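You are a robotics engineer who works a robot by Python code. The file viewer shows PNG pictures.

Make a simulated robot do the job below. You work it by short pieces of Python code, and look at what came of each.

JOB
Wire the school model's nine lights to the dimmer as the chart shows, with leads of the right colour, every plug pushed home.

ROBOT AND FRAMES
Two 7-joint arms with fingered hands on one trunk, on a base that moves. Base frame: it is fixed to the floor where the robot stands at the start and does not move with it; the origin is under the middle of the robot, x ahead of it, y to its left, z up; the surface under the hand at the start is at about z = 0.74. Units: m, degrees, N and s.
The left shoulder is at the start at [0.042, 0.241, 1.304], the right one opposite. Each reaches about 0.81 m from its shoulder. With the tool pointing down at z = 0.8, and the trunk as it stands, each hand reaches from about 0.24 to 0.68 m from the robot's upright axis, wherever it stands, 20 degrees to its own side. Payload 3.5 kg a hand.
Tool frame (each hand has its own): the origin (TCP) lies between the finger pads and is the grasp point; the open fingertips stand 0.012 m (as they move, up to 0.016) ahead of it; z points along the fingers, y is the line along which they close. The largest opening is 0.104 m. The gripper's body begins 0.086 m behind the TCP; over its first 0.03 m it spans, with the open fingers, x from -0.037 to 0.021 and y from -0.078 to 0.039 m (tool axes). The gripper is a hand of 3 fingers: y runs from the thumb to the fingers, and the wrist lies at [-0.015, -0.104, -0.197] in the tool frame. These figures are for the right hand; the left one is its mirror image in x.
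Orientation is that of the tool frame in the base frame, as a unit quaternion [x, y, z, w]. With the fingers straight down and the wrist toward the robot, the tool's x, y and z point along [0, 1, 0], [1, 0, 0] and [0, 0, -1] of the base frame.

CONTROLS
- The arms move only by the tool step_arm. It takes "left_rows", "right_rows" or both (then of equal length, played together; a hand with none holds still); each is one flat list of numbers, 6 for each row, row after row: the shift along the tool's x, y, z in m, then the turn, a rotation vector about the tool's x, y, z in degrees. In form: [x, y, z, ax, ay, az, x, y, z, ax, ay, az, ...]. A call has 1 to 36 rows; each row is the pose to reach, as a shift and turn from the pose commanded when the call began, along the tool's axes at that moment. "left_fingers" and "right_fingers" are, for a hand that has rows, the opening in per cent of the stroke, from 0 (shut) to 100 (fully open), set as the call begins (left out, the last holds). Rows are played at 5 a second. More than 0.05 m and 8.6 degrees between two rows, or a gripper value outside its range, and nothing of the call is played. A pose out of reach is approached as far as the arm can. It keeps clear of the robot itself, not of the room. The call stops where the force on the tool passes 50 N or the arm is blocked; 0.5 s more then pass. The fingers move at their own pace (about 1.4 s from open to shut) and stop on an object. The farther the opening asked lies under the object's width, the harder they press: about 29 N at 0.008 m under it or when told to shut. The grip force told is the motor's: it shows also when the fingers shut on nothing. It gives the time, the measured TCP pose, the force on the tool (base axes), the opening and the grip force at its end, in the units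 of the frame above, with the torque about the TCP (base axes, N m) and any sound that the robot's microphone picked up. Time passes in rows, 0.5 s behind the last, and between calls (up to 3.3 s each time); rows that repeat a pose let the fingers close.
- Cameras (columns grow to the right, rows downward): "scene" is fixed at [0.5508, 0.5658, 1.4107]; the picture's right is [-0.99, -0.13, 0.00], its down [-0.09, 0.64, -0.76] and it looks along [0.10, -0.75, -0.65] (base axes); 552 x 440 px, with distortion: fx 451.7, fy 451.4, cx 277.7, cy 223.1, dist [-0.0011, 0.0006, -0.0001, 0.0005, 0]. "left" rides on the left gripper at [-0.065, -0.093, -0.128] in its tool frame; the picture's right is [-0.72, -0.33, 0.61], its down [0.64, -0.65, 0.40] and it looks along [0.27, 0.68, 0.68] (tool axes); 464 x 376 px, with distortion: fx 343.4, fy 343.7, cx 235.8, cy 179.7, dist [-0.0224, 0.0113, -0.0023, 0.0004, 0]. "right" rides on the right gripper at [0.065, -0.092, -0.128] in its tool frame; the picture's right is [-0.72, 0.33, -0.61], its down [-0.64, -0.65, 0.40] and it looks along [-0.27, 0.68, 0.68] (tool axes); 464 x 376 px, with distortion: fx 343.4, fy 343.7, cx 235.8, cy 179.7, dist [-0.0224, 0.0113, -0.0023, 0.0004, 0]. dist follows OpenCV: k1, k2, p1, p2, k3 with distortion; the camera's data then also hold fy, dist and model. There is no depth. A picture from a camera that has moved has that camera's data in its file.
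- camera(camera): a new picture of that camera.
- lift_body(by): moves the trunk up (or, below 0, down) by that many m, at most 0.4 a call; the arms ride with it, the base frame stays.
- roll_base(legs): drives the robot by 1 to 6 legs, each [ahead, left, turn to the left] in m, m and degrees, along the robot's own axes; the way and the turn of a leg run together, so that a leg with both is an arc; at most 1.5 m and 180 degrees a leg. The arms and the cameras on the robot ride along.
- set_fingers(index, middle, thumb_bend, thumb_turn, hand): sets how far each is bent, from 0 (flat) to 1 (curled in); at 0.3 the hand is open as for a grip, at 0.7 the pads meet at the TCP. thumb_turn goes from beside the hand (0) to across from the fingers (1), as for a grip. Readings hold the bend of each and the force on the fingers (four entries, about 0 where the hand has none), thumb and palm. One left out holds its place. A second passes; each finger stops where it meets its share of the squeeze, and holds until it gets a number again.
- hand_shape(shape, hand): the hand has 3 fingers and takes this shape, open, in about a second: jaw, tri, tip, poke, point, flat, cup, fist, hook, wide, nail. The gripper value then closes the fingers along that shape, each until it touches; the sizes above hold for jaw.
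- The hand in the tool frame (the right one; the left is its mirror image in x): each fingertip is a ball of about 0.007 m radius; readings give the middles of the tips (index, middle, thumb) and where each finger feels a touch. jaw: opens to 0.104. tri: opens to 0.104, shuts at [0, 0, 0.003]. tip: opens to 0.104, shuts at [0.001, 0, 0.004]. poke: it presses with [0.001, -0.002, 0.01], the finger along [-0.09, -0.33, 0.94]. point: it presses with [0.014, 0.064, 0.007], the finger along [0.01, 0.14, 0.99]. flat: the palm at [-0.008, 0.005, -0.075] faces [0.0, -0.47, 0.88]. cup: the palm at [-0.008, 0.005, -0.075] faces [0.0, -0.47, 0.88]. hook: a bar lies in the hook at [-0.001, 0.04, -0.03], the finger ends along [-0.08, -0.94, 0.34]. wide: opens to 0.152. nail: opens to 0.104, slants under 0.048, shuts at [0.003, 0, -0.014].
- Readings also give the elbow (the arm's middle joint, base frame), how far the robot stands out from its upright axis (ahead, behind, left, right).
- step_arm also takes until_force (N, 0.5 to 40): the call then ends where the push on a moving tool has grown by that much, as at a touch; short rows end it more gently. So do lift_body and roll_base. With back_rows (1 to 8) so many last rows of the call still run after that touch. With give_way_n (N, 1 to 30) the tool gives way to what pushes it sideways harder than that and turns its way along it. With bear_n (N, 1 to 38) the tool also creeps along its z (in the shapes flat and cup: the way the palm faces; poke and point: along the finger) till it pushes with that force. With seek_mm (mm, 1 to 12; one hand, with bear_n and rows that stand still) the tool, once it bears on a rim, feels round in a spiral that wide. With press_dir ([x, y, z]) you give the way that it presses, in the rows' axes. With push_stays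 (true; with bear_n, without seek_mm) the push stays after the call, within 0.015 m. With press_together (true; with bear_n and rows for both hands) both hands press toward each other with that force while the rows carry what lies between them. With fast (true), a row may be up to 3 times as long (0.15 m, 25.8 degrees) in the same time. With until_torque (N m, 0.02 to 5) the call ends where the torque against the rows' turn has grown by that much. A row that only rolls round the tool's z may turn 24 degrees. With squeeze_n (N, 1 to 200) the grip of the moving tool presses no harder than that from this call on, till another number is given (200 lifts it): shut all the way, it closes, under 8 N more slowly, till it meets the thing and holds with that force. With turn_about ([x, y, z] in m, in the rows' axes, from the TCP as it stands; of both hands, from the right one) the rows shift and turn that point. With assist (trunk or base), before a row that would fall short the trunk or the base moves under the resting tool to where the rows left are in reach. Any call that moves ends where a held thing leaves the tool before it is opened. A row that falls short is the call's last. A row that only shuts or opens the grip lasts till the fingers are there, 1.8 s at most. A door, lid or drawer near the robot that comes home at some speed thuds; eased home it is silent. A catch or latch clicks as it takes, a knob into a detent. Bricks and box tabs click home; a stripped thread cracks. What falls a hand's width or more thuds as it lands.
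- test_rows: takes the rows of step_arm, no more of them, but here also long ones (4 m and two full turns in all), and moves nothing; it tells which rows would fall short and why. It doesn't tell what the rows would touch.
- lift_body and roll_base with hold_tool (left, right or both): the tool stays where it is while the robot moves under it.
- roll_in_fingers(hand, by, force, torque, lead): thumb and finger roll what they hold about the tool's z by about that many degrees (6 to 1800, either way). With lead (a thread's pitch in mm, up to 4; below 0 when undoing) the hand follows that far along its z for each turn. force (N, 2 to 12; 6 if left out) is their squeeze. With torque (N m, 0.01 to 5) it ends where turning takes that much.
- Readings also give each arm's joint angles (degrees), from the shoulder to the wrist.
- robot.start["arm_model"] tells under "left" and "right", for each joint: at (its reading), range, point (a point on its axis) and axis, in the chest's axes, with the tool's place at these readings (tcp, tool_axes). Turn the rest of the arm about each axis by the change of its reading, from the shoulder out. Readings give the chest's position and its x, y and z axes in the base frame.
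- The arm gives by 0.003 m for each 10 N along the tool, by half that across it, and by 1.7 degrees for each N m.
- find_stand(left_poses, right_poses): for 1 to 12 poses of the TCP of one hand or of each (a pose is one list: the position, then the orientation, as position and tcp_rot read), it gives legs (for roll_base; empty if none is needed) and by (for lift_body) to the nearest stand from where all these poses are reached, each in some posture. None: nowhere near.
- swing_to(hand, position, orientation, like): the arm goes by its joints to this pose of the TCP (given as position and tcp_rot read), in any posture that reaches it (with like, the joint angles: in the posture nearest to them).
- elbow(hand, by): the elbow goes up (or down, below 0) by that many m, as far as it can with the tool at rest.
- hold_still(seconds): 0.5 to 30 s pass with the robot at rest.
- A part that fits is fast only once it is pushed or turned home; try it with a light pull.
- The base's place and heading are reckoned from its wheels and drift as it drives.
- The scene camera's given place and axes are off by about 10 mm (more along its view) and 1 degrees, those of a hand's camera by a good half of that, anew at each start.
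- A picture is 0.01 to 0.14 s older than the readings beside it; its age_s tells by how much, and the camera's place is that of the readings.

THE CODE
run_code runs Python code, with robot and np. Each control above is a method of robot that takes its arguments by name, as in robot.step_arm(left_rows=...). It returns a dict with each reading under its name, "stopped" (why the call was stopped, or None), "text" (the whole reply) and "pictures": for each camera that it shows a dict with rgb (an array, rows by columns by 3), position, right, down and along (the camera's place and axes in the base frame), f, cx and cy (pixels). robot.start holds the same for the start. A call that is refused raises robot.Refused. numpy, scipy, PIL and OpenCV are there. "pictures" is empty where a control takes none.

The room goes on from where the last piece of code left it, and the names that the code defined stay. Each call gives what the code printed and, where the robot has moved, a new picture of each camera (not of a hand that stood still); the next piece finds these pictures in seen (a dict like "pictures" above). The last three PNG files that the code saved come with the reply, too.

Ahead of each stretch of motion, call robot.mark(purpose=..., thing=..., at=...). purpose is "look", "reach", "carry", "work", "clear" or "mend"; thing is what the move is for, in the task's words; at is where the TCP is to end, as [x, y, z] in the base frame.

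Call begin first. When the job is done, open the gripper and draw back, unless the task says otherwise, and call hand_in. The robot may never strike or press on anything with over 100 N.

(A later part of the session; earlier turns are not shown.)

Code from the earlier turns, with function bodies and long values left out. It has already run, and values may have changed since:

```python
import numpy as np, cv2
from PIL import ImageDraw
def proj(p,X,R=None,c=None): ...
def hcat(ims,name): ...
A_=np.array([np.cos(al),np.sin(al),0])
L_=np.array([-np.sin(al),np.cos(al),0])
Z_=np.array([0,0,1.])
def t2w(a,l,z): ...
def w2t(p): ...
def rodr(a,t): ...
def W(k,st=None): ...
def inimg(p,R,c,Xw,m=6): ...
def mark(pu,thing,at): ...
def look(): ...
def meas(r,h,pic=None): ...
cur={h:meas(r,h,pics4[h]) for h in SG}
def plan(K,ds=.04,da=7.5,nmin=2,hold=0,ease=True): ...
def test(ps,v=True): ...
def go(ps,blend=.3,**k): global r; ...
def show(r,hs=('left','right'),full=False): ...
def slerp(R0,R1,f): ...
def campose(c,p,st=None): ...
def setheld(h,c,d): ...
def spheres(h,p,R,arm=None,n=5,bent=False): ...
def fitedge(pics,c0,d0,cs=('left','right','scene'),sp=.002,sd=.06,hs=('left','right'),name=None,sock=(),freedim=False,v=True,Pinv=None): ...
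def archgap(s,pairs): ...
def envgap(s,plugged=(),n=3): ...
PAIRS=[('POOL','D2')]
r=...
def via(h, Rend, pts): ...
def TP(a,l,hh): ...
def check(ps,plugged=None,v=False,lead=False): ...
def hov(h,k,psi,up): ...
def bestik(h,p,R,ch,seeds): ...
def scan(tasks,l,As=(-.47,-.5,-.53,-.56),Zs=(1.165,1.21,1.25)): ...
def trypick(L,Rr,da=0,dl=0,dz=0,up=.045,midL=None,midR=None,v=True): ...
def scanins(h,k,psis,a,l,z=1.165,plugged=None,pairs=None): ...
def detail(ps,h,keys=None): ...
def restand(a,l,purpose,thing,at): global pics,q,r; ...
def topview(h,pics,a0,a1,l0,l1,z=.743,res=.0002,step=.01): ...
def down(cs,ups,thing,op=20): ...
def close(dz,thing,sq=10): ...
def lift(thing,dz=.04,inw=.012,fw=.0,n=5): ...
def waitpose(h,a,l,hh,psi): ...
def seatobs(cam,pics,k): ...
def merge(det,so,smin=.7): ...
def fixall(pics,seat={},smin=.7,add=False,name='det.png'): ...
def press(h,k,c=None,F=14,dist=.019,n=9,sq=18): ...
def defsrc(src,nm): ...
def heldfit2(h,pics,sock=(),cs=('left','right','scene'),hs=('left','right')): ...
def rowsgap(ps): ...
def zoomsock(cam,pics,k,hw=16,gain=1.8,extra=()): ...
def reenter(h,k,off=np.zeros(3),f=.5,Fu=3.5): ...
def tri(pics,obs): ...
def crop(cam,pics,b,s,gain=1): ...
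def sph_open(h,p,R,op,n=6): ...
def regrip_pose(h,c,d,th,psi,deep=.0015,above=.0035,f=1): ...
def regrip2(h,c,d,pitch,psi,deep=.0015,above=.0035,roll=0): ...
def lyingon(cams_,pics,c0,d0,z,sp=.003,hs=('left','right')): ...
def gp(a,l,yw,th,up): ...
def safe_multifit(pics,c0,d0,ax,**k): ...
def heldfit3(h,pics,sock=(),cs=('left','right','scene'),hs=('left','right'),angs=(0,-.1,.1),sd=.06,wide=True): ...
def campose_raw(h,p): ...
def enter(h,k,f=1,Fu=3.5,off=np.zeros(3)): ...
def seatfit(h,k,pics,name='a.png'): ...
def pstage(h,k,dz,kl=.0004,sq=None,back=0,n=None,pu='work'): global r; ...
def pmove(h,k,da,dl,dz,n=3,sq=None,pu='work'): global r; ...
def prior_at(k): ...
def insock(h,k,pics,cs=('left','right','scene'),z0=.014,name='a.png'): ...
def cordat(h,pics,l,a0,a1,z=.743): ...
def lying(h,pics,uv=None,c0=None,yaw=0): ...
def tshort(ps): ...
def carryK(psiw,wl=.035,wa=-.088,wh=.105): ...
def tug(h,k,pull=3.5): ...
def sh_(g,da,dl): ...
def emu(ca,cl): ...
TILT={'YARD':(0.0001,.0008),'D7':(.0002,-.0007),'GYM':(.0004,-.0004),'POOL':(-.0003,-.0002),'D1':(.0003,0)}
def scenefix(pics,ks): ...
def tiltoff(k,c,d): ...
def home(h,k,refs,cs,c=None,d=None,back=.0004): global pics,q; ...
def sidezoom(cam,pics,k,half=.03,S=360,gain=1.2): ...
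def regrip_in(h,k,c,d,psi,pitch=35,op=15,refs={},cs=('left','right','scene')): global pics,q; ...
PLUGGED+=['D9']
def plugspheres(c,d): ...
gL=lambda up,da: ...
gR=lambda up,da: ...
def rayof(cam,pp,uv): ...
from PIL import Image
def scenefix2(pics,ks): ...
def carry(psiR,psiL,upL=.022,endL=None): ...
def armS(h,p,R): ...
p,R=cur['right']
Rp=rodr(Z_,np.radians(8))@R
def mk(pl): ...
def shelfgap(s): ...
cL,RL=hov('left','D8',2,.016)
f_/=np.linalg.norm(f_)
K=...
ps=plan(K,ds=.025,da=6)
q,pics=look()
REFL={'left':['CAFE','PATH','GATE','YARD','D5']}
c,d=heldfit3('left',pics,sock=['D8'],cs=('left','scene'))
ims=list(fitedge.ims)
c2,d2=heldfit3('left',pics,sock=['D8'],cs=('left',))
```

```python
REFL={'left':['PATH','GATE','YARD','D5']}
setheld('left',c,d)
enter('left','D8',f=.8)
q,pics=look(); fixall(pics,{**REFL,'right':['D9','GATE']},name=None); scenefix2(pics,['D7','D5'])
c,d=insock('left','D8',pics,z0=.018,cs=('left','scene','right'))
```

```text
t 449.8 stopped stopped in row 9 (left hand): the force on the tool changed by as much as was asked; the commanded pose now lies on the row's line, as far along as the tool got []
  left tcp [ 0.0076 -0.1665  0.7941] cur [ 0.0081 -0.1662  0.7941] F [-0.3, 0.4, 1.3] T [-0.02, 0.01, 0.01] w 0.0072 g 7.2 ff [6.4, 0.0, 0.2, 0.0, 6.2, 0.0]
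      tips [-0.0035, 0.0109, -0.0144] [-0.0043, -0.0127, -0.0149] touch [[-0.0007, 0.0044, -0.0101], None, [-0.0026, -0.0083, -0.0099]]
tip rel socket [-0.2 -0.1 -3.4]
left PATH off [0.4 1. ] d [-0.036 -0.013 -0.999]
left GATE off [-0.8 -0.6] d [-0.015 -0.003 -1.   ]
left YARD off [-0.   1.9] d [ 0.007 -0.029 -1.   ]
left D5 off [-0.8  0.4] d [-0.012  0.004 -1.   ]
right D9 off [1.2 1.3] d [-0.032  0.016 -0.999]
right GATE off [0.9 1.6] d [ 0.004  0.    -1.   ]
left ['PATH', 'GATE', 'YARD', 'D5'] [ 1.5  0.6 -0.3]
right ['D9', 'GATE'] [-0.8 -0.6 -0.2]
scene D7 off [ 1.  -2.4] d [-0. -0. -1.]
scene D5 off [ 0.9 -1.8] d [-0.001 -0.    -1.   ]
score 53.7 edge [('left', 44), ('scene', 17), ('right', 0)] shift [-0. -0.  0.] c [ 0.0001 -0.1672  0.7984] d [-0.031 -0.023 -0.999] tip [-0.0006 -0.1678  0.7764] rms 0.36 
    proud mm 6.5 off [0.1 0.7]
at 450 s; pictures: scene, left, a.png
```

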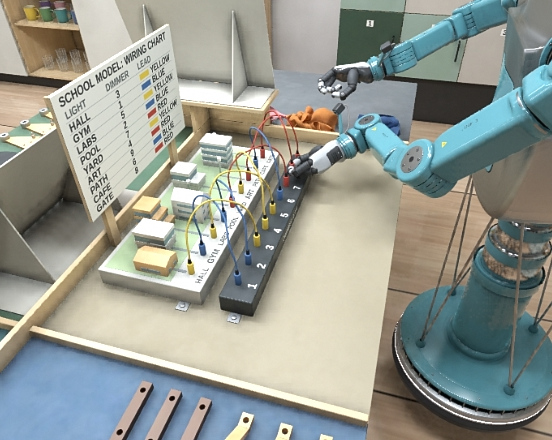

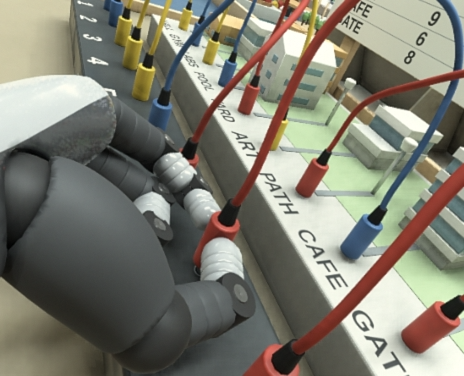

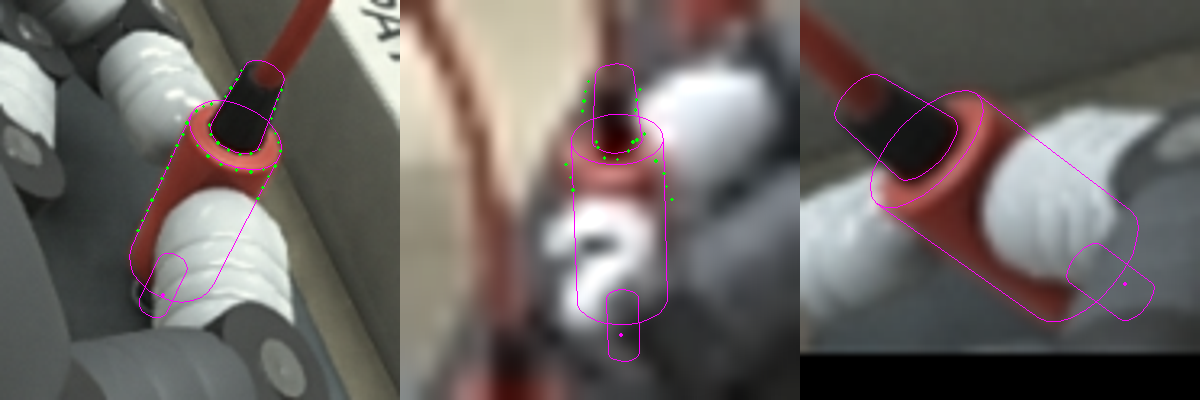

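```python
ok,c,d=home('left','D8',REFL,('left','scene'),c,d); print(ok)
```

```text
stage None False F [0.2 1.9 7.3] tcp [ 0.0067 -0.167   0.7904] g 14.9 [14.7, 0.1] [[-0.0003, 0.0042, -0.0093], None, [-0.003, -0.008, -0.0112]]
left PATH off [-0.4  1. ] d [-0.01   0.001 -1.   ]
left GATE off [-1.2  0.8] d [-0.002 -0.004 -1.   ]
left YARD off [-1.5  0.1] d [ 0.011 -0.028 -1.   ]
left D5 off [-0.9 -1.4] d [-0.01   0.022 -1.   ]
left ['PATH', 'GATE', 'YARD', 'D5'] [ 0.2 -0.8  0.8]
score 57.1 edge [('left', 47), ('scene', 21)] shift [ 0.  0. -0.] c [-0.0002 -0.1676  0.7965] d [-0.011 -0.01  -1.   ] tip [-0.0005 -0.1678  0.7745] rms 0.52 
    proud mm 4.6 off [-0.2  0.4]
  stage None True F [ 1.1  2.3 10.5] tcp [ 0.0067 -0.1666  0.7838] g 18.9 [19.6, 0.6] [[0.0003, 0.0048, -0.0096], [0.0189, 0.0244, -0.027], [-0.0032, -0.0078, -0.0095]]
left PATH off [-1.3 -1.6] d [-0.01   0.003 -1.   ]
left GATE off [-2.3 -1.5] d [ 0.004  0.001 -1.   ]
left YARD off [-2.2 -2.7] d [ 0.01  -0.018 -1.   ]
left D5 off [-1.3 -4.2] d [-0.008  0.03  -1.   ]
left ['PATH', 'GATE', 'YARD', 'D5'] [0.9 1.  1.1]
score 63.7 edge [('left', 48), ('scene', 25)] shift [ 0.  0. -0.] c [ 0.0006 -0.1672  0.7919] d [-0.058 -0.029 -0.998] tip [-0.0007 -0.1678  0.7699] rms 0.47 
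    proud mm 0.0 off [0.6 0.8]
True
at 452 s; pictures: scene, left, a.png
```

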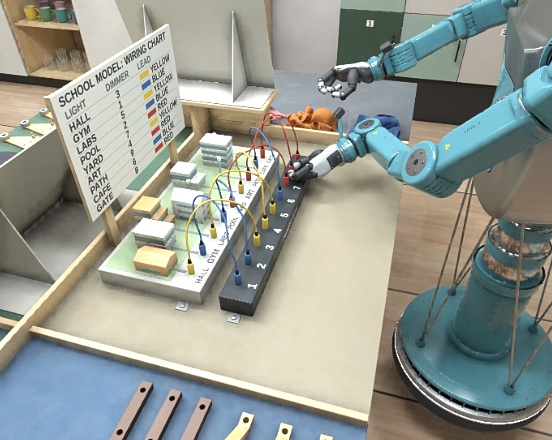

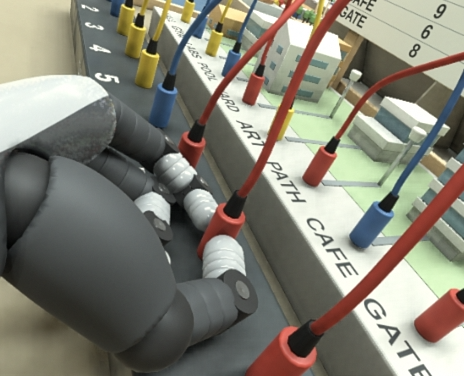

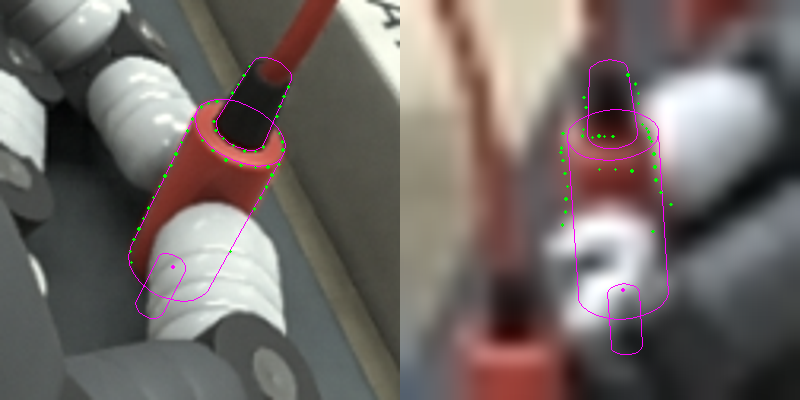

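```python
held=tug('left','D8'); print(held); show(r,('left',))
PLUGGED.append('D8'); PAIRS.append(('GATE','D8'))
q,pics=look()
hcat([crop('left',pics,(280,110,464,376),4)],'b.png')
fixall(pics,{**REFL,'right':['D9','GATE']},name=None); scenefix2(pics,['D7','D5'])
c,d=insock('left','D8',pics,cs=('left','scene'),name=None)
hcat([sidezoom('left',pics,k,gain=1) for k in('YARD','PATH','CAFE','GATE')]+[sidezoom('right',pics,k,gain=1) for k in('PATH','CAFE','GATE')],'a.png')
```

```text
tug F [-0.3 -1.7 -8. ]  []
True
t 453.8 stopped None []
  left tcp [ 0.0076 -0.1663  0.7897] cur [ 0.0067 -0.1666  0.7911] F [-0.5, -1.6, -8.0] T [0.0, -0.06, 0.02] w 0.0056 g 18.7 ff [14.0, 0.0, 0.1, 0.0, 16.0, 0.0]
      tips [-0.0029, 0.0101, -0.0132] [-0.0014, -0.0128, -0.0139] touch [[0.0004, 0.0052, -0.0086], None, [0.002, -0.0081, -0.008]]
left PATH off [ 1.5 -0. ] d [-0.017 -0.003 -1.   ]
left GATE off [ 0.5 -0.6] d [-0.004 -0.003 -1.   ]
left YARD off [ 0.5 -0.6] d [ 0.011 -0.028 -1.   ]
left D5 off [ 0.8 -2.2] d [-0.009  0.017 -1.   ]
right D9 off [1.1 1.3] d [-0.035  0.016 -0.999]
right GATE off [0.9 1.6] d [ 0.005  0.    -1.   ]
left ['PATH', 'GATE', 'YARD', 'D5'] [-0.6  0.5  0.5]
right ['D9', 'GATE'] [-0.8 -0.6 -0.2]
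scene D7 off [ 0.8 -2.2] d [ 0.001 -0.    -1.   ]
scene D5 off [ 0.9 -1.7] d [-0.001 -0.    -1.   ]
score 53.0 edge [('left', 44), ('scene', 15)] shift [-0. -0.  0.] c [ 0.0003 -0.1674  0.7941] d [-0.036 -0.026 -0.999] tip [-0.0005 -0.168   0.7721] rms 0.39 
    proud mm 2.3 off [0.3 0.6]
at 454 s; pictures: scene, left, b.png, a.png
```

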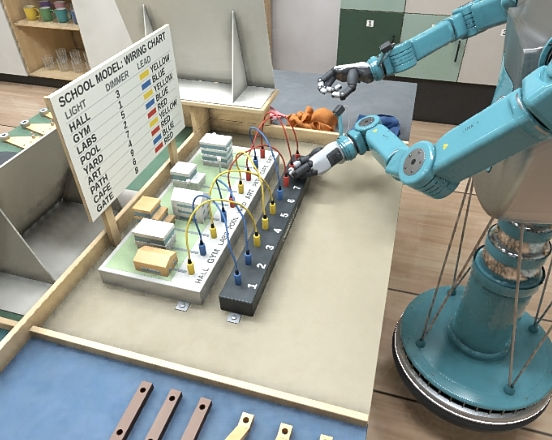

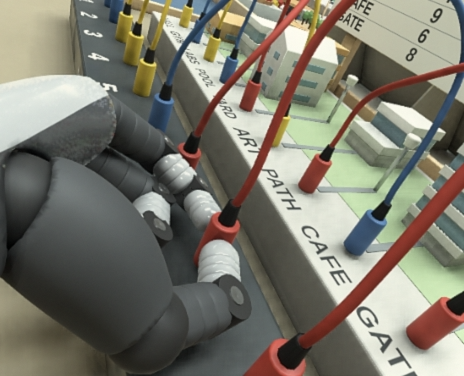

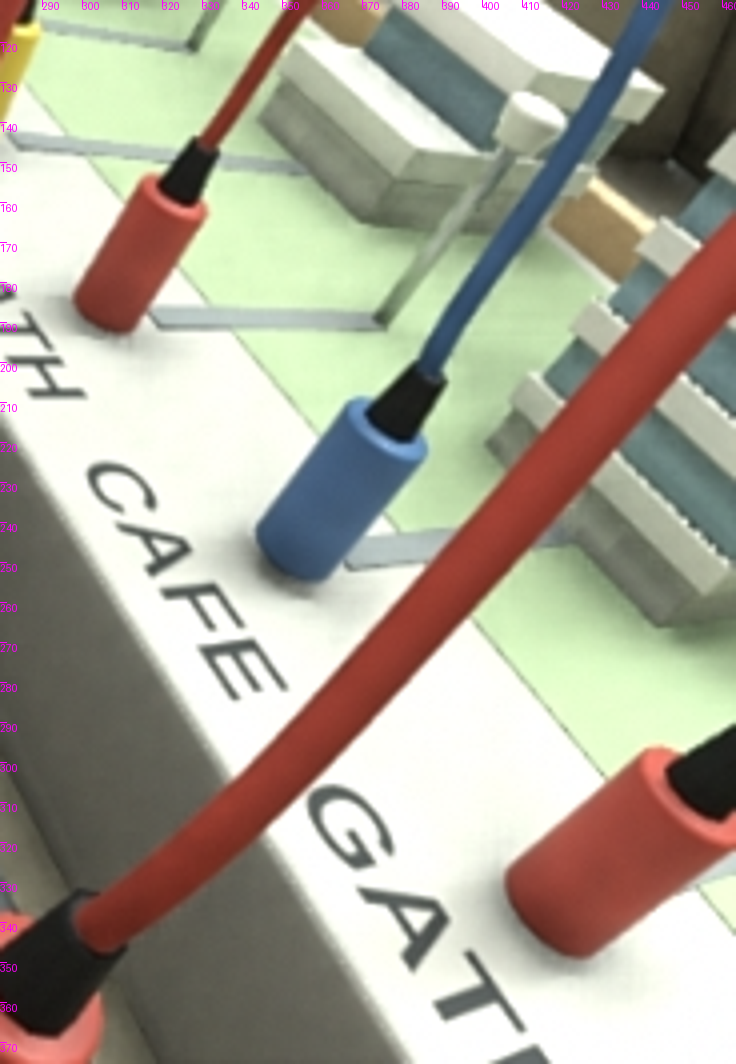

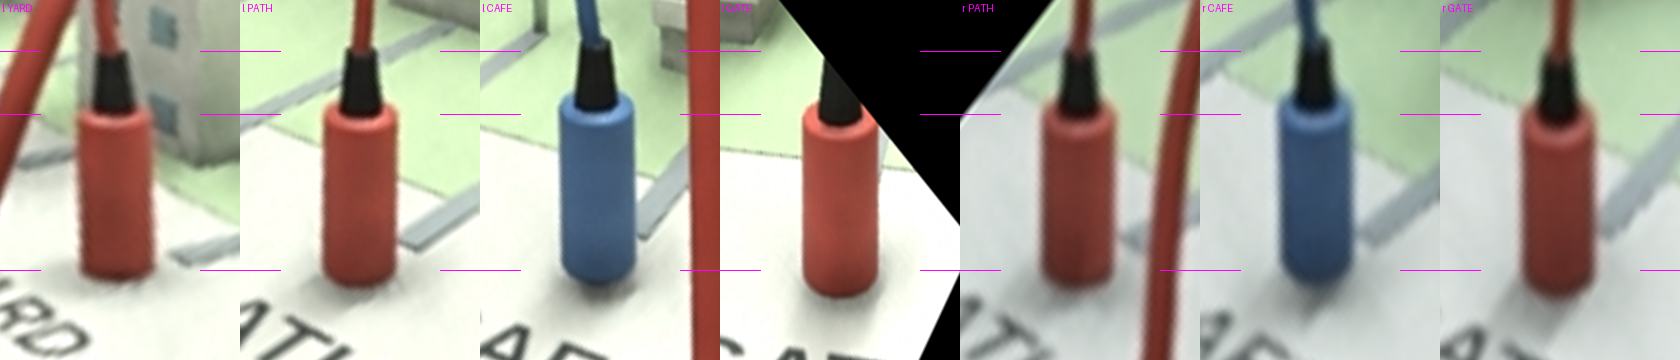

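```python
print(TILT)
pmove('left','D8',-.0003,-.0003,.0115,n=5)
print([l for l in r['text'].split('\n') if 'heard' in l])
q,pics=look(); fixall(pics,{**REFL,'right':['D9','GATE']},name=None); scenefix2(pics,['D7','D5'])
c,d=insock('left','D8',pics,cs=('left','scene'))
```

```text
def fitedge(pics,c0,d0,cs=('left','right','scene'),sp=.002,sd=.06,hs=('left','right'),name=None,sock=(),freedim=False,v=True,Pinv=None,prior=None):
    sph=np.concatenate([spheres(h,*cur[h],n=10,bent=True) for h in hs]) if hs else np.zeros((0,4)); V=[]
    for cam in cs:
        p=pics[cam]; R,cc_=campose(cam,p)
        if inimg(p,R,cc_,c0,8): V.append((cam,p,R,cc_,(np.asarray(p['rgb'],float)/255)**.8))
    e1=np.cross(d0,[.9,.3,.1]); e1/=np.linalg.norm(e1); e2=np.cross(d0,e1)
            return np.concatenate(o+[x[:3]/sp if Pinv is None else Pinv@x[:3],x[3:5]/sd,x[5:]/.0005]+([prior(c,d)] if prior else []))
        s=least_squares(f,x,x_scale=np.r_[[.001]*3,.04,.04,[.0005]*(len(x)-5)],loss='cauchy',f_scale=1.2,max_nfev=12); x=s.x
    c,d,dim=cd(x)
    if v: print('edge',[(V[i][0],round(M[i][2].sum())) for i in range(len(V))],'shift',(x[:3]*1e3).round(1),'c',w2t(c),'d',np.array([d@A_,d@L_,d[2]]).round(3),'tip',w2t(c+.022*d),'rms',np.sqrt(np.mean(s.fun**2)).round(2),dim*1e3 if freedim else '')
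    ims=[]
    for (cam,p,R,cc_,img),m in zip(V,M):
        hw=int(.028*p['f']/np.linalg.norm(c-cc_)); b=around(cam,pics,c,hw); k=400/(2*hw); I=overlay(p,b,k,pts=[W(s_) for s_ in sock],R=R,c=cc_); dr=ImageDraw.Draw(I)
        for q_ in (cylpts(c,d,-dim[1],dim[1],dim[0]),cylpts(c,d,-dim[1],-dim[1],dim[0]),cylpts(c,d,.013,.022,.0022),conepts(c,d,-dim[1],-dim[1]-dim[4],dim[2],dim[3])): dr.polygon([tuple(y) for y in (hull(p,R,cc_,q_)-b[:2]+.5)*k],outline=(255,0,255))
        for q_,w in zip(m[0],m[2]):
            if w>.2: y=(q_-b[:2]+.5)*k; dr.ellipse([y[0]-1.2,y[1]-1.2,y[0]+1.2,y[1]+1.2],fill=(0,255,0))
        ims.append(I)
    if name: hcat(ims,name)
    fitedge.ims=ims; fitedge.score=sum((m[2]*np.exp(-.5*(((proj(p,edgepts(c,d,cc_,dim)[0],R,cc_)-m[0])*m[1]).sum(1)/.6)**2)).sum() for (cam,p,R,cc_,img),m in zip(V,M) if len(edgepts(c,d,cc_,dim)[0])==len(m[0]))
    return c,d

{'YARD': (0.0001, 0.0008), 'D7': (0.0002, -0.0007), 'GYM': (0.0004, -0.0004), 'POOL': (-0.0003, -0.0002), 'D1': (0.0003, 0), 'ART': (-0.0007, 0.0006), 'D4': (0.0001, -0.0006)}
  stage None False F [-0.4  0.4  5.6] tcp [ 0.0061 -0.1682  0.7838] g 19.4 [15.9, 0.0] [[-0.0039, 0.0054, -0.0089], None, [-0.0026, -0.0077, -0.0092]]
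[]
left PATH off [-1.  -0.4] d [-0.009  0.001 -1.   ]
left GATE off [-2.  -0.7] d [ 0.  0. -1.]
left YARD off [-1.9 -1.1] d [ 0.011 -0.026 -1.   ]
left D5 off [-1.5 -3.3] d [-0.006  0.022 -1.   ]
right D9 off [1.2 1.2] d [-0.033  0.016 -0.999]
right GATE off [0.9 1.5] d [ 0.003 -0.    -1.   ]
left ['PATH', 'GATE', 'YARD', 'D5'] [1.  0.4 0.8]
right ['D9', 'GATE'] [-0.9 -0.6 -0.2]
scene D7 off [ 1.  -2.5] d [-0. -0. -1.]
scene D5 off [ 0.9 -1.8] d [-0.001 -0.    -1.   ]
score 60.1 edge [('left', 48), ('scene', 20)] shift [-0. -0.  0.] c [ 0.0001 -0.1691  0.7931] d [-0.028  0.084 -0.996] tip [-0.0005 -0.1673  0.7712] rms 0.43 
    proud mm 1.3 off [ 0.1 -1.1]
at 455 s; pictures: scene, left, a.png
```

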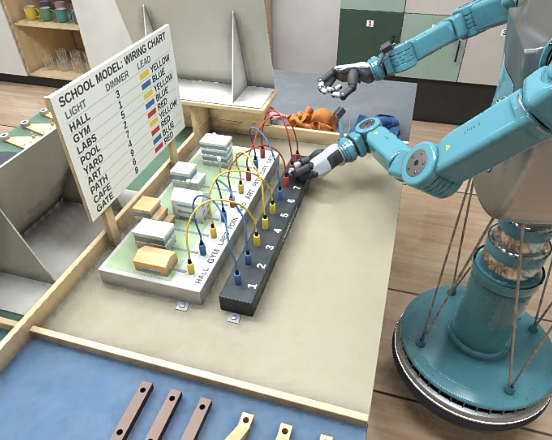

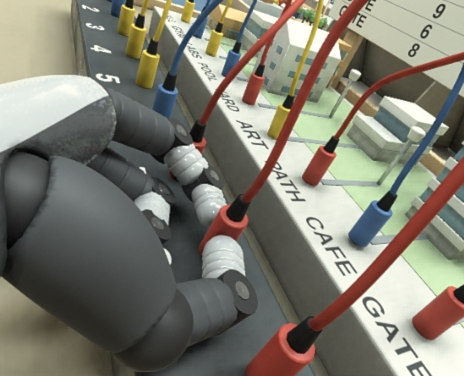

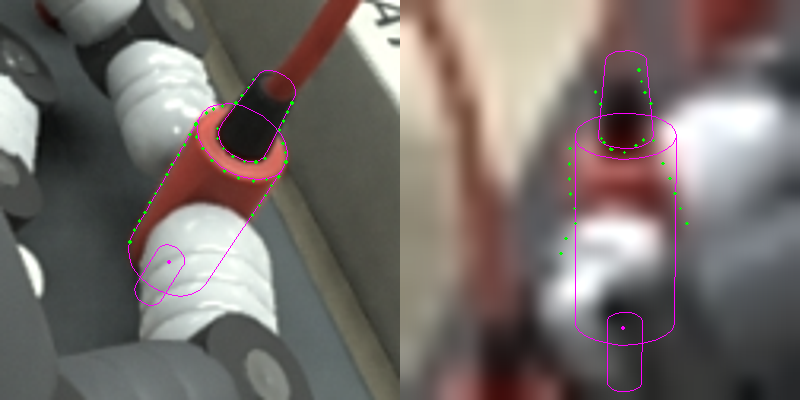

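```python
pmove('left','D8',0,.0014,.003,n=3)
print([l for l in r['text'].split('\n') if 'heard' in l], r['left_fingertips'])
q,pics=look(); fixall(pics,{**REFL,'right':['D9','GATE']},name=None); scenefix2(pics,['D7','D5'])
c,d=insock('left','D8',pics,cs=('left','scene'))
```

```text
stage None False F [ 0.9 -0.7  8.8] tcp [ 0.0066 -0.1675  0.7827] g 18.9 [16.0, 0.8] [[-0.004, 0.0051, -0.01], [0.0184, 0.0244, -0.0271], [-0.0022, -0.0074, -0.0102]]
[] [[-0.0071, 0.0086, -0.0137], [0.009, -0.0017, -0.0591], [-0.0057, -0.0132, -0.0152]]
left PATH off [2.6 1.9] d [-0.033 -0.012 -0.999]
left GATE off [1.3 0.2] d [-0.02  -0.005 -1.   ]
left YARD off [1.9 2.9] d [ 0.009 -0.032 -0.999]
left D5 off [0.8 0.8] d [-0.011  0.011 -1.   ]
right D9 off [1.2 1.2] d [-0.03   0.016 -0.999]
right GATE off [0.9 1.5] d [ 0.004  0.001 -1.   ]
left ['PATH', 'GATE', 'YARD', 'D5'] [-0.1  0.1 -0.3]
right ['D9', 'GATE'] [-0.9 -0.6 -0.1]
scene D7 off [ 1.  -2.4] d [-0.001 -0.    -1.   ]
scene D5 off [ 0.9 -1.7] d [-0.001 -0.    -1.   ]
score 61.8 edge [('left', 49), ('scene', 23)] shift [0. 0. 0.] c [ 0.0002 -0.1688  0.7922] d [-0.034  0.065 -0.997] tip [-0.0006 -0.1673  0.7703] rms 0.54 
    proud mm 0.4 off [ 0.2 -0.8]
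at 456 s; pictures: scene, a.png
```

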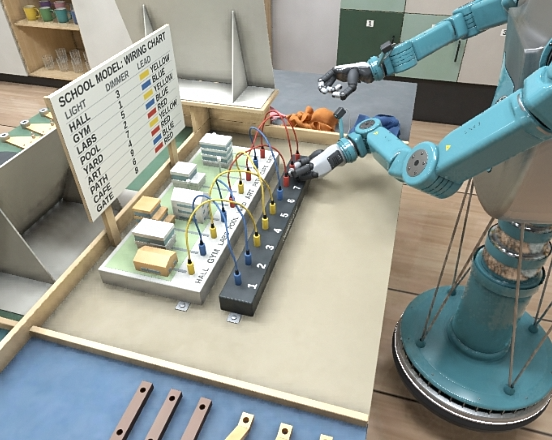

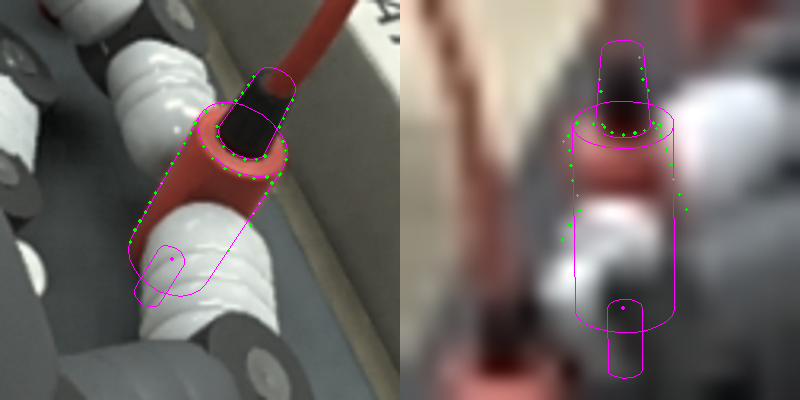

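```python
pmove('left','D8',-.0003,.0014,.0008,n=2)
q,pics=look(); fixall(pics,{**REFL,'right':['D9','GATE']},name=None); scenefix2(pics,['D7','D5'])
c,d=insock('left','D8',pics,cs=('left','scene'))
```

```text
stage None False F [-1.3 -1.7 10. ] tcp [ 0.0066 -0.1676  0.7826] g 19.3 [15.8, 1.1] [[-0.0042, 0.0046, -0.0102], [0.018, 0.0241, -0.0264], [-0.0023, -0.008, -0.0101]]
left PATH off [2.9 2.1] d [-0.038 -0.015 -0.999]
left GATE off [1.6 0.2] d [-0.022 -0.007 -1.   ]
left YARD off [2.1 3.2] d [ 0.008 -0.032 -0.999]
left D5 off [0.9 1.1] d [-0.012  0.004 -1.   ]
right D9 off [1.9 1. ] d [-0.031  0.018 -0.999]
right GATE off [1.4 1.2] d [ 0.004  0.001 -1.   ]
left ['PATH', 'GATE', 'YARD', 'D5'] [-0.2  0.1 -0.4]
right ['D9', 'GATE'] [-1.3 -0.3 -0.1]
scene D7 off [ 1.  -2.8] d [ 0.001  0.    -1.   ]
scene D5 off [ 0.9 -1.8] d [-0.001 -0.    -1.   ]
score 60.9 edge [('left', 47), ('scene', 24)] shift [-0. -0.  0.] c [ 0.0003 -0.1685  0.7918] d [-0.037  0.057 -0.998] tip [-0.0005 -0.1672  0.7698] rms 0.53 
    proud mm -0.1 off [ 0.3 -0.5]
at 457 s; pictures: scene, a.png
```

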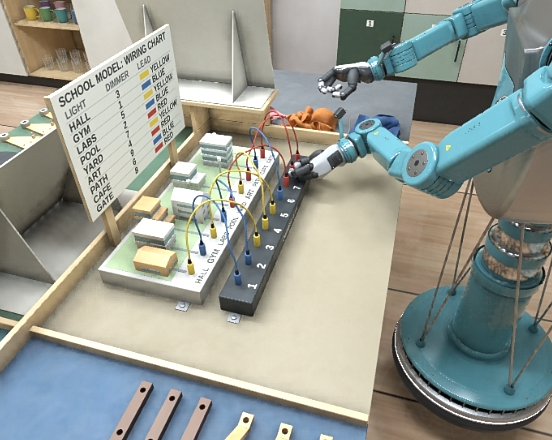

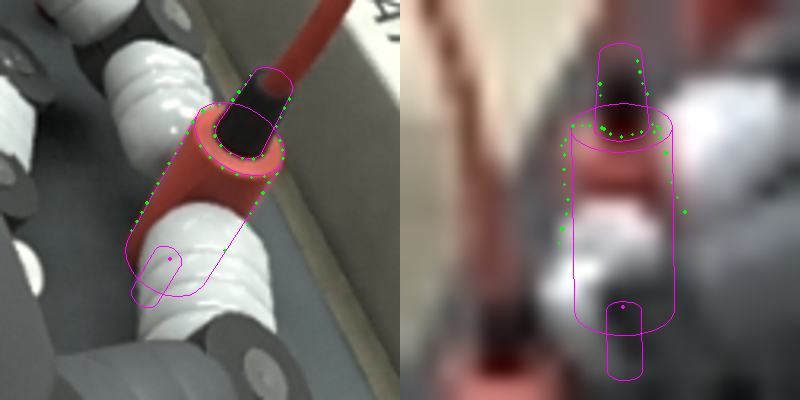

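```python
p,R=cur['left']; pm,Rm=meas(r,'left'); print(w2t(p),w2t(pm))
p1=pm+.0005*Z_; f_=np.r_[R[:2,2],0]; f_/=np.linalg.norm(f_)
goal=(t2w(-.075,-.13,.835),rodr(Z_,np.radians(0))@R)
rows=[(p+(p1-p)*.7,R),(p1,R),(p1+.001*Z_,R)]
cur_save=cur['left']; cur['left']=rows[-1]
ps2=plan({'left':[(.35,p1-.022*f_+.012*Z_,R),(1,*goal)]},ds=.02,da=6); cur['left']=cur_save
ps={'left':rows+ps2['left']}
check(ps,plugged=[k for k in PLUGGED if k!='D8']); test(ps)
for i,(p_,R_) in enumerate(ps['left']):
    s=sph_open('left',p_,R_,18); print(i,w2t(p_),envgap(s,PLUGGED,3),sorted(archgap(s,PAIRS))[:1])
def simview(h,p,R,name=None):
    pc=pics[h]; pm,Rm=meas(r,h); Rc,cc_=campose(h,pc); Rn=R@Rm.T@Rc if np.allclose(Rc[:,2],pc['along'],atol=.03) else (R@Rm.T@Rc.T).T; cn=p+R@Rm.T@(cc_-pm)
    sph=spheres(h,p,R,n=10); out=[]
    for k in PLUGGED:
        X=W(k)+.006*Z_; uv=proj(pc,X[None],Rn,cn)[0]; v=X-cn; L=np.linalg.norm(v); v/=L; q_=sph[:,:3]-cn; al=q_@v; pe=np.sqrt(np.maximum(0,(q_**2).sum(1)-al**2)); occ=((pe<sph[:,3]+.004)&(al<L)&(al>.03)).any()
        if (uv>10).all() and uv[0]<454 and uv[1]<366 and not occ: out.append((k,round(L,2),round(np.degrees(np.arcsin(-v[2])))))
    return out
print(simview('left',*goal))
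for g_ in((-.06,-.17,.82),(-.08,-.06,.83),(-.1,-.1,.81),(-.1,0,.82)): print(g_,simview('left',t2w(*g_),R))
```

```text
[ 0.0061 -0.1641  0.7758] [ 0.0066 -0.1676  0.7826]
11 rows; hand gap 0.085 joint margin 5.7
    left env [((-0.001, 0), 'box0'), ((0.009, 0), 'D7'), ((0.012, 1), 'D9')] arch [((0.015, 3), 'GATE'), ((0.016, 2), 'YARD')]
11 rows: every row is in reach
0 [ 0.0064 -0.1665  0.7809] [(-0.001, 'box0'), (0.004, 'D8'), (0.005, 'D7')] [(0.017, 'YARD')]
1 [ 0.0066 -0.1676  0.7831] [(0.001, 'box0'), (0.005, 'D8'), (0.006, 'D7')] [(0.016, 'YARD')]
2 [ 0.0066 -0.1676  0.7841] [(0.002, 'box0'), (0.005, 'D8'), (0.006, 'D7')] [(0.015, 'YARD')]
3 [ 0.0021 -0.168   0.786 ] [(0.004, 'box0'), (0.006, 'D8'), (0.009, 'D7')] [(0.018, 'YARD')]
4 [-0.0051 -0.1679  0.7895] [(0.008, 'box0'), (0.01, 'D8'), (0.014, 'D7')] [(0.02, 'GATE')]
5 [-0.0149 -0.1671  0.7948] [(0.013, 'box0'), (0.018, 'D8'), (0.02, 'D7')] [(0.024, 'GATE')]
6 [-0.0269 -0.164   0.8019] [(0.023, 'box0'), (0.028, 'D8'), (0.03, 'D7')] [(0.032, 'GATE')]
7 [-0.0404 -0.1566  0.8106] [(0.035, 'box0'), (0.041, 'D8'), (0.042, 'D7')] [(0.044, 'GATE')]
8 [-0.0542 -0.1469  0.8201] [(0.048, 'box0'), (0.057, 'D8'), (0.057, 'D7')] [(0.057, 'GATE')]
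9 [-0.0664 -0.1372  0.8287] [(0.062, 'box0'), (0.07, 'D7'), (0.072, 'D8')] [(0.069, 'YARD')]
10 [-0.075 -0.13   0.835] [(0.072, 'box0'), (0.08, 'D7'), (0.083, 'D8')] [(0.077, 'YARD')]
[('POOL', np.float64(0.4), 24), ('D2', np.float64(0.44), 21), ('LABS', np.float64(0.44), 21), ('D5', np.float64(0.31), 31), ('GYM', np.float64(0.49), 19), ('D1', np.float64(0.49), 19), ('HALL', np.float64(0.53), 18), ('D3', np.float64(0.4), 24), ('YARD', np.float64(0.37), 26), ('D7', np.float64(0.24), 41), ('ART', np.float64(0.34), 28), ('D4', np.float64(0.35), 27), ('PATH', np.float64(0.31), 31), ('CAFE', np.float64(0.3), 32), ('D6', np.float64(0.27), 36), ('D8', np.float64(0.23), 45)]
(-0.06, -0.17, 0.82) [('POOL', np.float64(0.42), 20), ('D2', np.float64(0.47), 18), ('LABS', np.float64(0.46), 18), ('D5', np.float64(0.33), 27), ('GYM', np.float64(0.51), 17), ('D1', np.float64(0.52), 16), ('HALL', np.float64(0.55), 15), ('D3', np.float64(0.42), 20), ('YARD', np.float64(0.38), 23), ('D7', np.float64(0.25), 36), ('ART', np.float64(0.34), 25), ('D4', np.float64(0.37), 23), ('PATH', np.float64(0.31), 28), ('D9', np.float64(0.2), 46), ('CAFE', np.float64(0.29), 30), ('D6', np.float64(0.28), 31), ('GATE', np.float64(0.28), 32), ('D8', np.float64(0.22), 42)]
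(-0.08, -0.06, 0.83) [('POOL', np.float64(0.36), 26), ('D2', np.float64(0.39), 24), ('LABS', np.float64(0.39), 23), ('D5', np.float64(0.27), 36), ('GYM', np.float64(0.43), 21), ('D1', np.float64(0.43), 21), ('HALL', np.float64(0.48), 19), ('D3', np.float64(0.34), 27), ('YARD', np.float64(0.33), 28), ('D7', np.float64(0.22), 44), ('ART', np.float64(0.31), 30), ('D4', np.float64(0.3), 31), ('D6', np.float64(0.24), 41)]
(-0.1, -0.1, 0.81) [('POOL', np.float64(0.39), 20), ('D2', np.float64(0.42), 19), ('LABS', np.float64(0.43), 18), ('D5', np.float64(0.29), 28), ('GYM', np.float64(0.47), 17), ('D1', np.float64(0.47), 17), ('HALL', np.float64(0.51), 15), ('D3', np.float64(0.37), 21), ('YARD', np.float64(0.36), 22), ('D7', np.float64(0.23), 35), ('ART', np.float64(0.33), 24), ('D4', np.float64(0.33), 24), ('PATH', np.float64(0.31), 26), ('D6', np.float64(0.26), 32), ('D8', np.float64(0.22), 37)]
(-0.1, 0, 0.82) [('POOL', np.float64(0.34), 25), ('D2', np.float64(0.34), 25), ('LABS', np.float64(0.37), 23), ('D5', np.float64(0.24), 37), ('GYM', np.float64(0.4), 21), ('D1', np.float64(0.39), 22), ('HALL', np.float64(0.44), 19), ('D3', np.float64(0.3), 29), ('YARD', np.float64(0.32), 27), ('D4', np.float64(0.27), 33), ('D6', np.float64(0.23), 39)]
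at 457 s; pictures: scene
```

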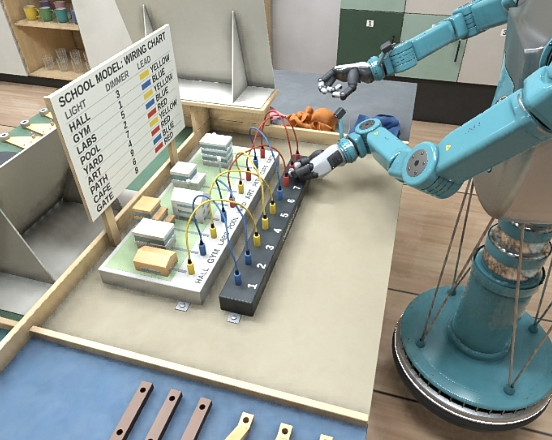

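```python
goal=(t2w(-.064,-.168,.817),R)
cur['left']=rows[-1]
ps2=plan({'left':[(.35,p1-.022*f_+.012*Z_,R),(1,*goal)]},ds=.02,da=6); cur['left']=cur_save
ps={'left':rows+ps2['left']}
print(simview('left',*goal))
if test(ps):
    mark('clear','let go of the plug in dimmer 8',goal[0]); go(ps,left_fingers=18); show(r)
    q,pics=look()
    Image.fromarray(pics['left']['rgb']).resize((464*3,376*3),Image.BICUBIC).save('b.png')
```

```text
[('POOL', np.float64(0.42), 20), ('D2', np.float64(0.47), 18), ('LABS', np.float64(0.46), 18), ('D5', np.float64(0.32), 26), ('GYM', np.float64(0.51), 16), ('D1', np.float64(0.52), 16), ('HALL', np.float64(0.55), 15), ('D3', np.float64(0.42), 20), ('YARD', np.float64(0.38), 22), ('D7', np.float64(0.25), 35), ('ART', np.float64(0.34), 25), ('D4', np.float64(0.37), 23), ('PATH', np.float64(0.31), 27), ('D9', np.float64(0.2), 45), ('CAFE', np.float64(0.29), 29), ('D6', np.float64(0.28), 30), ('D8', np.float64(0.22), 41)]
8 rows: every row is in reach
t 459.0 stopped None []
  left tcp [-0.0633 -0.1665  0.818 ] cur [-0.0638 -0.1676  0.8173] F [-0.7, -0.4, 0.3] T [0.01, -0.02, -0.02] w 0.0187 g 0.1 ff [0.0, 0.1, 0.0, 0.0, 0.0, 0.0]
      tips [-0.003, 0.0175, -0.0135] [-0.0035, -0.0183, -0.015] touch None
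  right tcp [-0.0404 -0.3759  0.902 ] cur [-0.0401 -0.3754  0.9006] F [-0.3, -0.7, 1.0] T [-0.01, -0.04, 0.0] w 0.0184 g 0.1 ff [0.0, 0.1, 0.0, 0.0, 0.0, 0.1]
      tips [0.0033, 0.0175, -0.0137] [0.0006, -0.0165, -0.0152] touch None
at 459 s; pictures: scene, left, b.png
```

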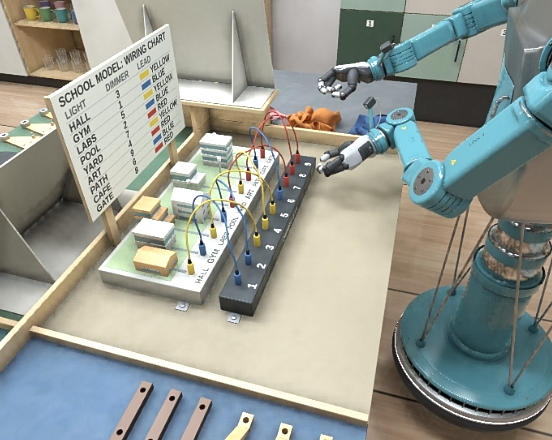

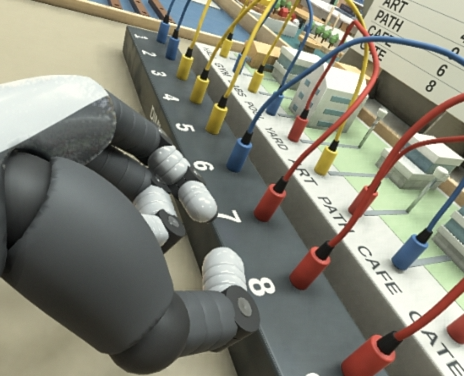

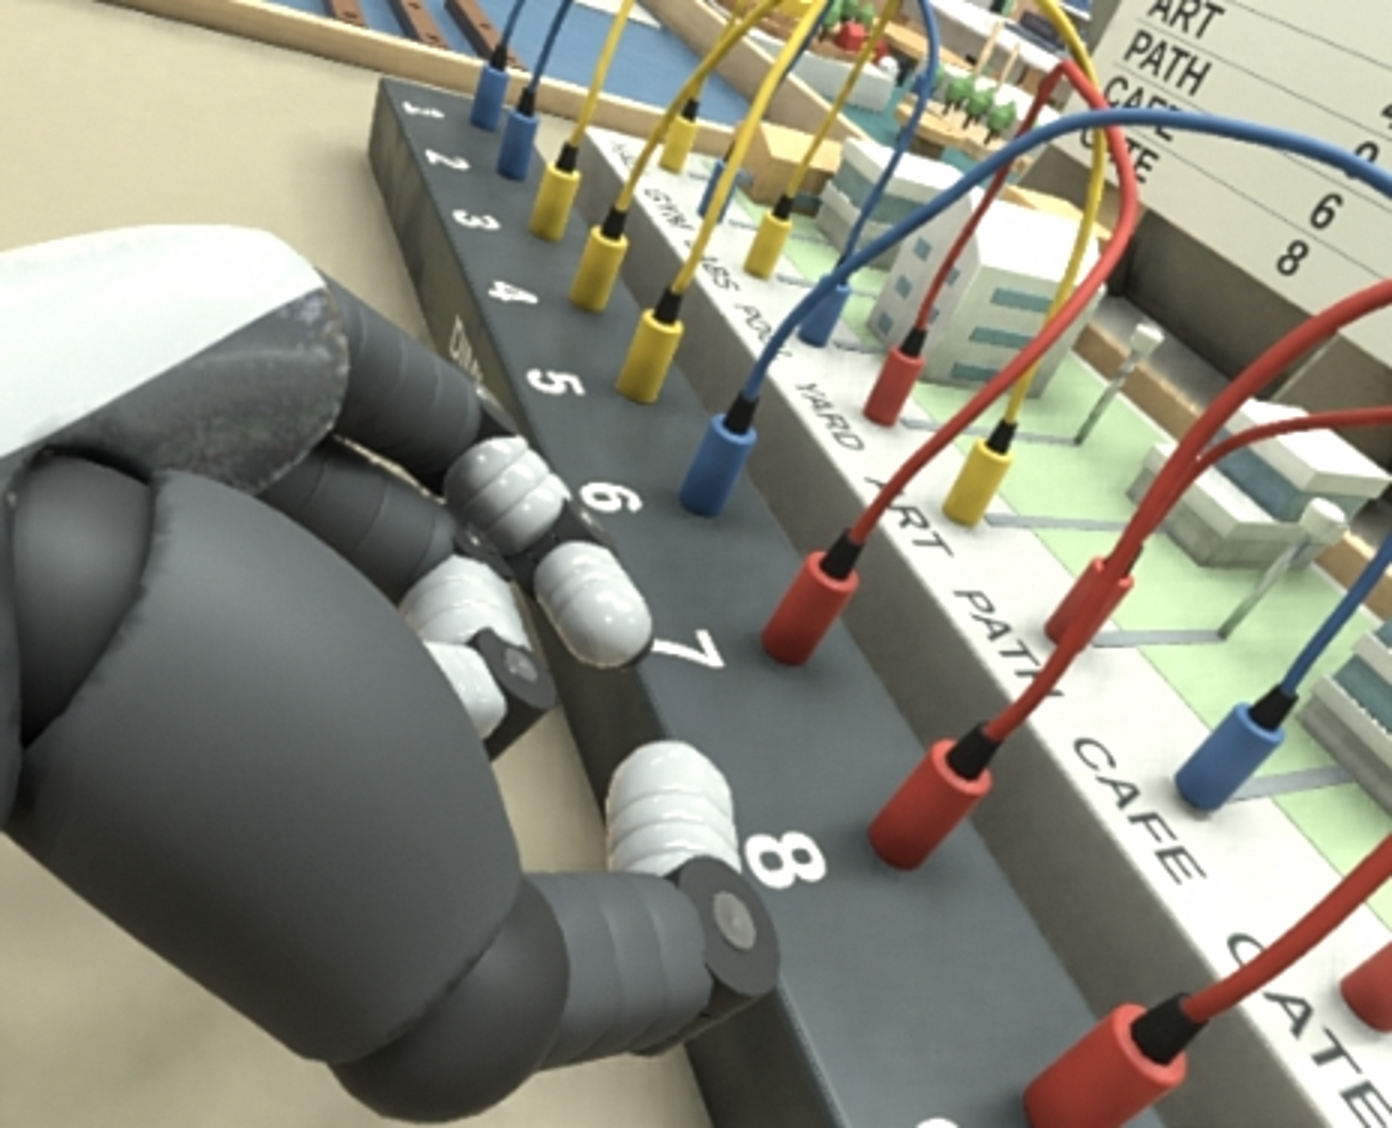

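```python
NAMES=['HALL','GYM','LABS','POOL','YARD','ART','PATH','CAFE','GATE']; DS=[f'D{i}' for i in range(1,10)]
def plugobs(pics,cams_=('left','right','scene'),ks=None):
    O=[]
    for cam in cams_:
        p=pics[cam]; R,cc_=campose(cam,p)
        for k in (ks or NAMES+DS):
            c0=W(k)+.0131*Z_
            if not inimg(p,R,cc_,c0,14) or not inimg(p,R,cc_,W(k),6): continue
            v=c0-cc_; L=np.linalg.norm(v); v/=L; e1=np.cross(v,Z_); e1/=np.linalg.norm(e1); e2=np.cross(v,e1)
            P=np.array([v/.0002,e1/.003,e2/.003]); best=None
            for dz in(0,.0015):
                c,d=c0+dz*Z_,-Z_
                try:
                    for i in range(2): c,d=fitedge(pics,c,d,cs=(cam,),sd=.05,Pinv=P,v=False)
                except Exception as e: continue
                if best is None or fitedge.score>best[0]: best=(fitedge.score,c,d,fitedge.ims[0])
            if best: O.append(dict(cam=cam,k=k,sc=best[0],c=best[1],d=best[2],im=best[3],L=L,v=v,e1=e1,e2=e2))
    return O
fixall(pics,{'left':['D2','D3','D5','D6','D8','LABS','YARD'],'right':['D9','GATE']},name=None); scenefix2(pics,['D2','D5','GATE','LABS'])
O=plugobs(pics)
for o in O:
    b=o['c']+.0131*o['d']-W(o['k']); cz=abs(o['e2'][2])
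    print(o['cam'],o['k'],'sc',round(o['sc']),'L',round(o['L'],2),'base lateral',round(b@o['e1']*1e3,1),'base up',round(-(b@o['e2'])/cz*1e3*np.sign(-o['e2'][2]),1),'centre up',round(((o['c']-W(o['k'])-.0131*Z_)@o['e2'])/o['e2'][2]*1e3,1),'d',np.round([o['d']@A_,o['d']@L_],3))
def grid(ims,n,name,s=200):
    Hh=(len(ims)+n-1)//n; o=Image.new('RGB',(n*s,Hh*s))
    for i,im in enumerate(ims): o.paste(im.resize((s,s)),((i%n)*s,(i//n)*s))
    o.save(name)
def lab(o):
    im=o['im'].copy(); ImageDraw.Draw(im).text((4,4),o['cam']+' '+o['k'],fill=(255,255,0),font_size=28); return im
grid([lab(o) for o in O if o['cam']!='scene'],7,'a.png',240); grid([lab(o) for o in O if o['cam']=='scene'],6,'b.png',240)
```

```text
left D2 off [-0.9 -3.8] d [ 0.026  0.006 -1.   ]
left D3 off [-0.1 -3.1] d [-0.005  0.02  -1.   ]
left D5 off [-0.4 -2.6] d [-0.003  0.007 -1.   ]
left D6 off [-0.5 -2.3] d [-0.005  0.026 -1.   ]
left D8 off [-0.1 -1.9] d [-0.023  0.042 -0.999]
left LABS off [-0.1 -2.1] d [-0.002  0.004 -1.   ]
left YARD off [-0.1 -1. ] d [ 0.012 -0.033 -0.999]
right D9 off [1.5 0.9] d [-0.031  0.019 -0.999]
right GATE off [0.9 1.1] d [ 0.004  0.001 -1.   ]
left ['D2', 'D3', 'D5', 'D6', 'D8', 'LABS', 'YARD'] [0.2 1.6 0.4]
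right ['D9', 'GATE'] [-1.2 -0.4  0. ]
scene D2 off [-0.7  0.2] d [ 0.002 -0.001 -1.   ]
scene D5 off [ 0.9 -1.8] d [-0.001 -0.    -1.   ]
scene GATE off [ 0.9 -2.7] d [-0.001  0.    -1.   ]
scene LABS off [0.  0.1] d [-0.001 -0.001 -1.   ]
left HALL sc 52 L 0.55 base lateral 0.4 base up -0.6 centre up -0.2 d [-0.1   -0.144]
left GYM sc 44 L 0.5 base lateral -0.0 base up -0.3 centre up 0.0 d [-0.151 -0.094]
left LABS sc 49 L 0.46 base lateral 0.0 base up -0.1 centre up -0.1 d [-0.014 -0.003]
left POOL sc 42 L 0.41 base lateral -0.4 base up -0.3 centre up -0.6 d [0.039 0.052]
left YARD sc 56 L 0.37 base lateral -0.5 base up 0.4 centre up 0.4 d [ 0.021 -0.029]
left ART sc 57 L 0.34 base lateral -0.7 base up 0.1 centre up 0.1 d [ 0.031 -0.04 ]
left PATH sc 50 L 0.31 base lateral -0.3 base up 0.2 centre up 0.4 d [-0.019 -0.011]
left CAFE sc 59 L 0.29 base lateral -0.5 base up 1.2 centre up 1.4 d [-0.024 -0.029]
left D1 sc 50 L 0.52 base lateral 0.2 base up -1.1 centre up -0.7 d [-0.067 -0.142]
left D2 sc 52 L 0.47 base lateral 0.2 base up -0.3 centre up -0.5 d [0.038 0.032]
left D3 sc 57 L 0.42 base lateral 0.2 base up 0.3 centre up -0.1 d [0.011 0.077]
left D4 sc 61 L 0.37 base lateral 0.2 base up 1.0 centre up 0.5 d [0.007 0.08 ]
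left D5 sc 60 L 0.32 base lateral -0.1 base up -0.2 centre up -0.3 d [-0.001  0.019]
left D6 sc 60 L 0.28 base lateral -0.4 base up -0.1 centre up -0.3 d [-0.003  0.037]
left D7 sc 60 L 0.24 base lateral -0.4 base up 0.4 centre up 0.2 d [-0.021  0.061]
left D8 sc 60 L 0.21 base lateral -0.5 base up -0.4 centre up -0.3 d [-0.036  0.037]
right PATH sc 54 L 0.46 base lateral -0.5 base up 0.3 centre up 0.2 d [-0.001  0.015]
right CAFE sc 54 L 0.42 base lateral -0.5 base up 1.3 centre up 1.3 d [ 0.003 -0.013]
right GATE sc 55 L 0.39 base lateral -0.3 base up -0.3 centre up -0.5 d [0.016 0.009]
right D8 sc 54 L 0.37 base lateral -0.3 base up -0.7 centre up -1.0 d [-0.027  0.05 ]
right D9 sc 58 L 0.34 base lateral -0.3 base up -0.3 centre up -0.1 d [-0.035  0.016]
scene HALL sc 34 L 0.89 base lateral -0.1 base up 0.6 centre up 0.6 d [0.002 0.002]
scene GYM sc 38 L 0.93 base lateral -0.2 base up 0.0 centre up -0.1 d [-0.002 -0.012]
scene LABS sc 32 L 0.97 base lateral -0.2 base up -0.6 centre up -0.1 d [-0.019  0.039]
scene POOL sc 32 L 1.0 base lateral 0.7 base up -0.8 centre up -0.5 d [-0.008  0.028]
scene YARD sc 33 L 1.04 base lateral -0.3 base up -0.7 centre up -0.8 d [-0.011 -0.014]
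scene ART sc 34 L 1.09 base lateral 0.5 base up -0.6 centre up -0.3 d [-0.012  0.034]
scene PATH sc 36 L 1.13 base lateral -0.4 base up 0.8 centre up 1.0 d [-0.01   0.021]
scene CAFE sc 34 L 1.17 base lateral -0.9 base up 0.3 centre up 0.8 d [-0.004  0.06 ]
scene GATE sc 35 L 1.22 base lateral 0.3 base up 0.5 centre up 1.0 d [-0.039  0.058]
scene D1 sc 40 L 0.86 base lateral -0.1 base up -1.3 centre up -1.4 d [-0.027 -0.013]
scene D2 sc 36 L 0.9 base lateral 0.3 base up -0.9 centre up -0.8 d [0.002 0.014]
scene D3 sc 37 L 0.94 base lateral -0.0 base up 0.3 centre up 0.6 d [-0.018  0.018]
scene D4 sc 36 L 0.98 base lateral -0.3 base up 0.8 centre up 1.9 d [-0.03   0.105]
scene D5 sc 37 L 1.02 base lateral -0.2 base up 0.7 centre up 0.9 d [-0.019  0.019]
scene D6 sc 34 L 1.06 base lateral 0.1 base up -0.7 centre up 0.5 d [-0.037  0.133]
scene D7 sc 33 L 1.1 base lateral -0.1 base up 0.9 centre up 1.8 d [-0.04   0.093]
scene D8 sc 32 L 1.15 base lateral 0.1 base up 0.4 centre up 1.3 d [-0.068  0.106]
scene D9 sc 34 L 1.2 base lateral -0.0 base up 0.6 centre up 1.0 d [-0.058  0.041]
at 459 s; pictures: a.png, b.png
```

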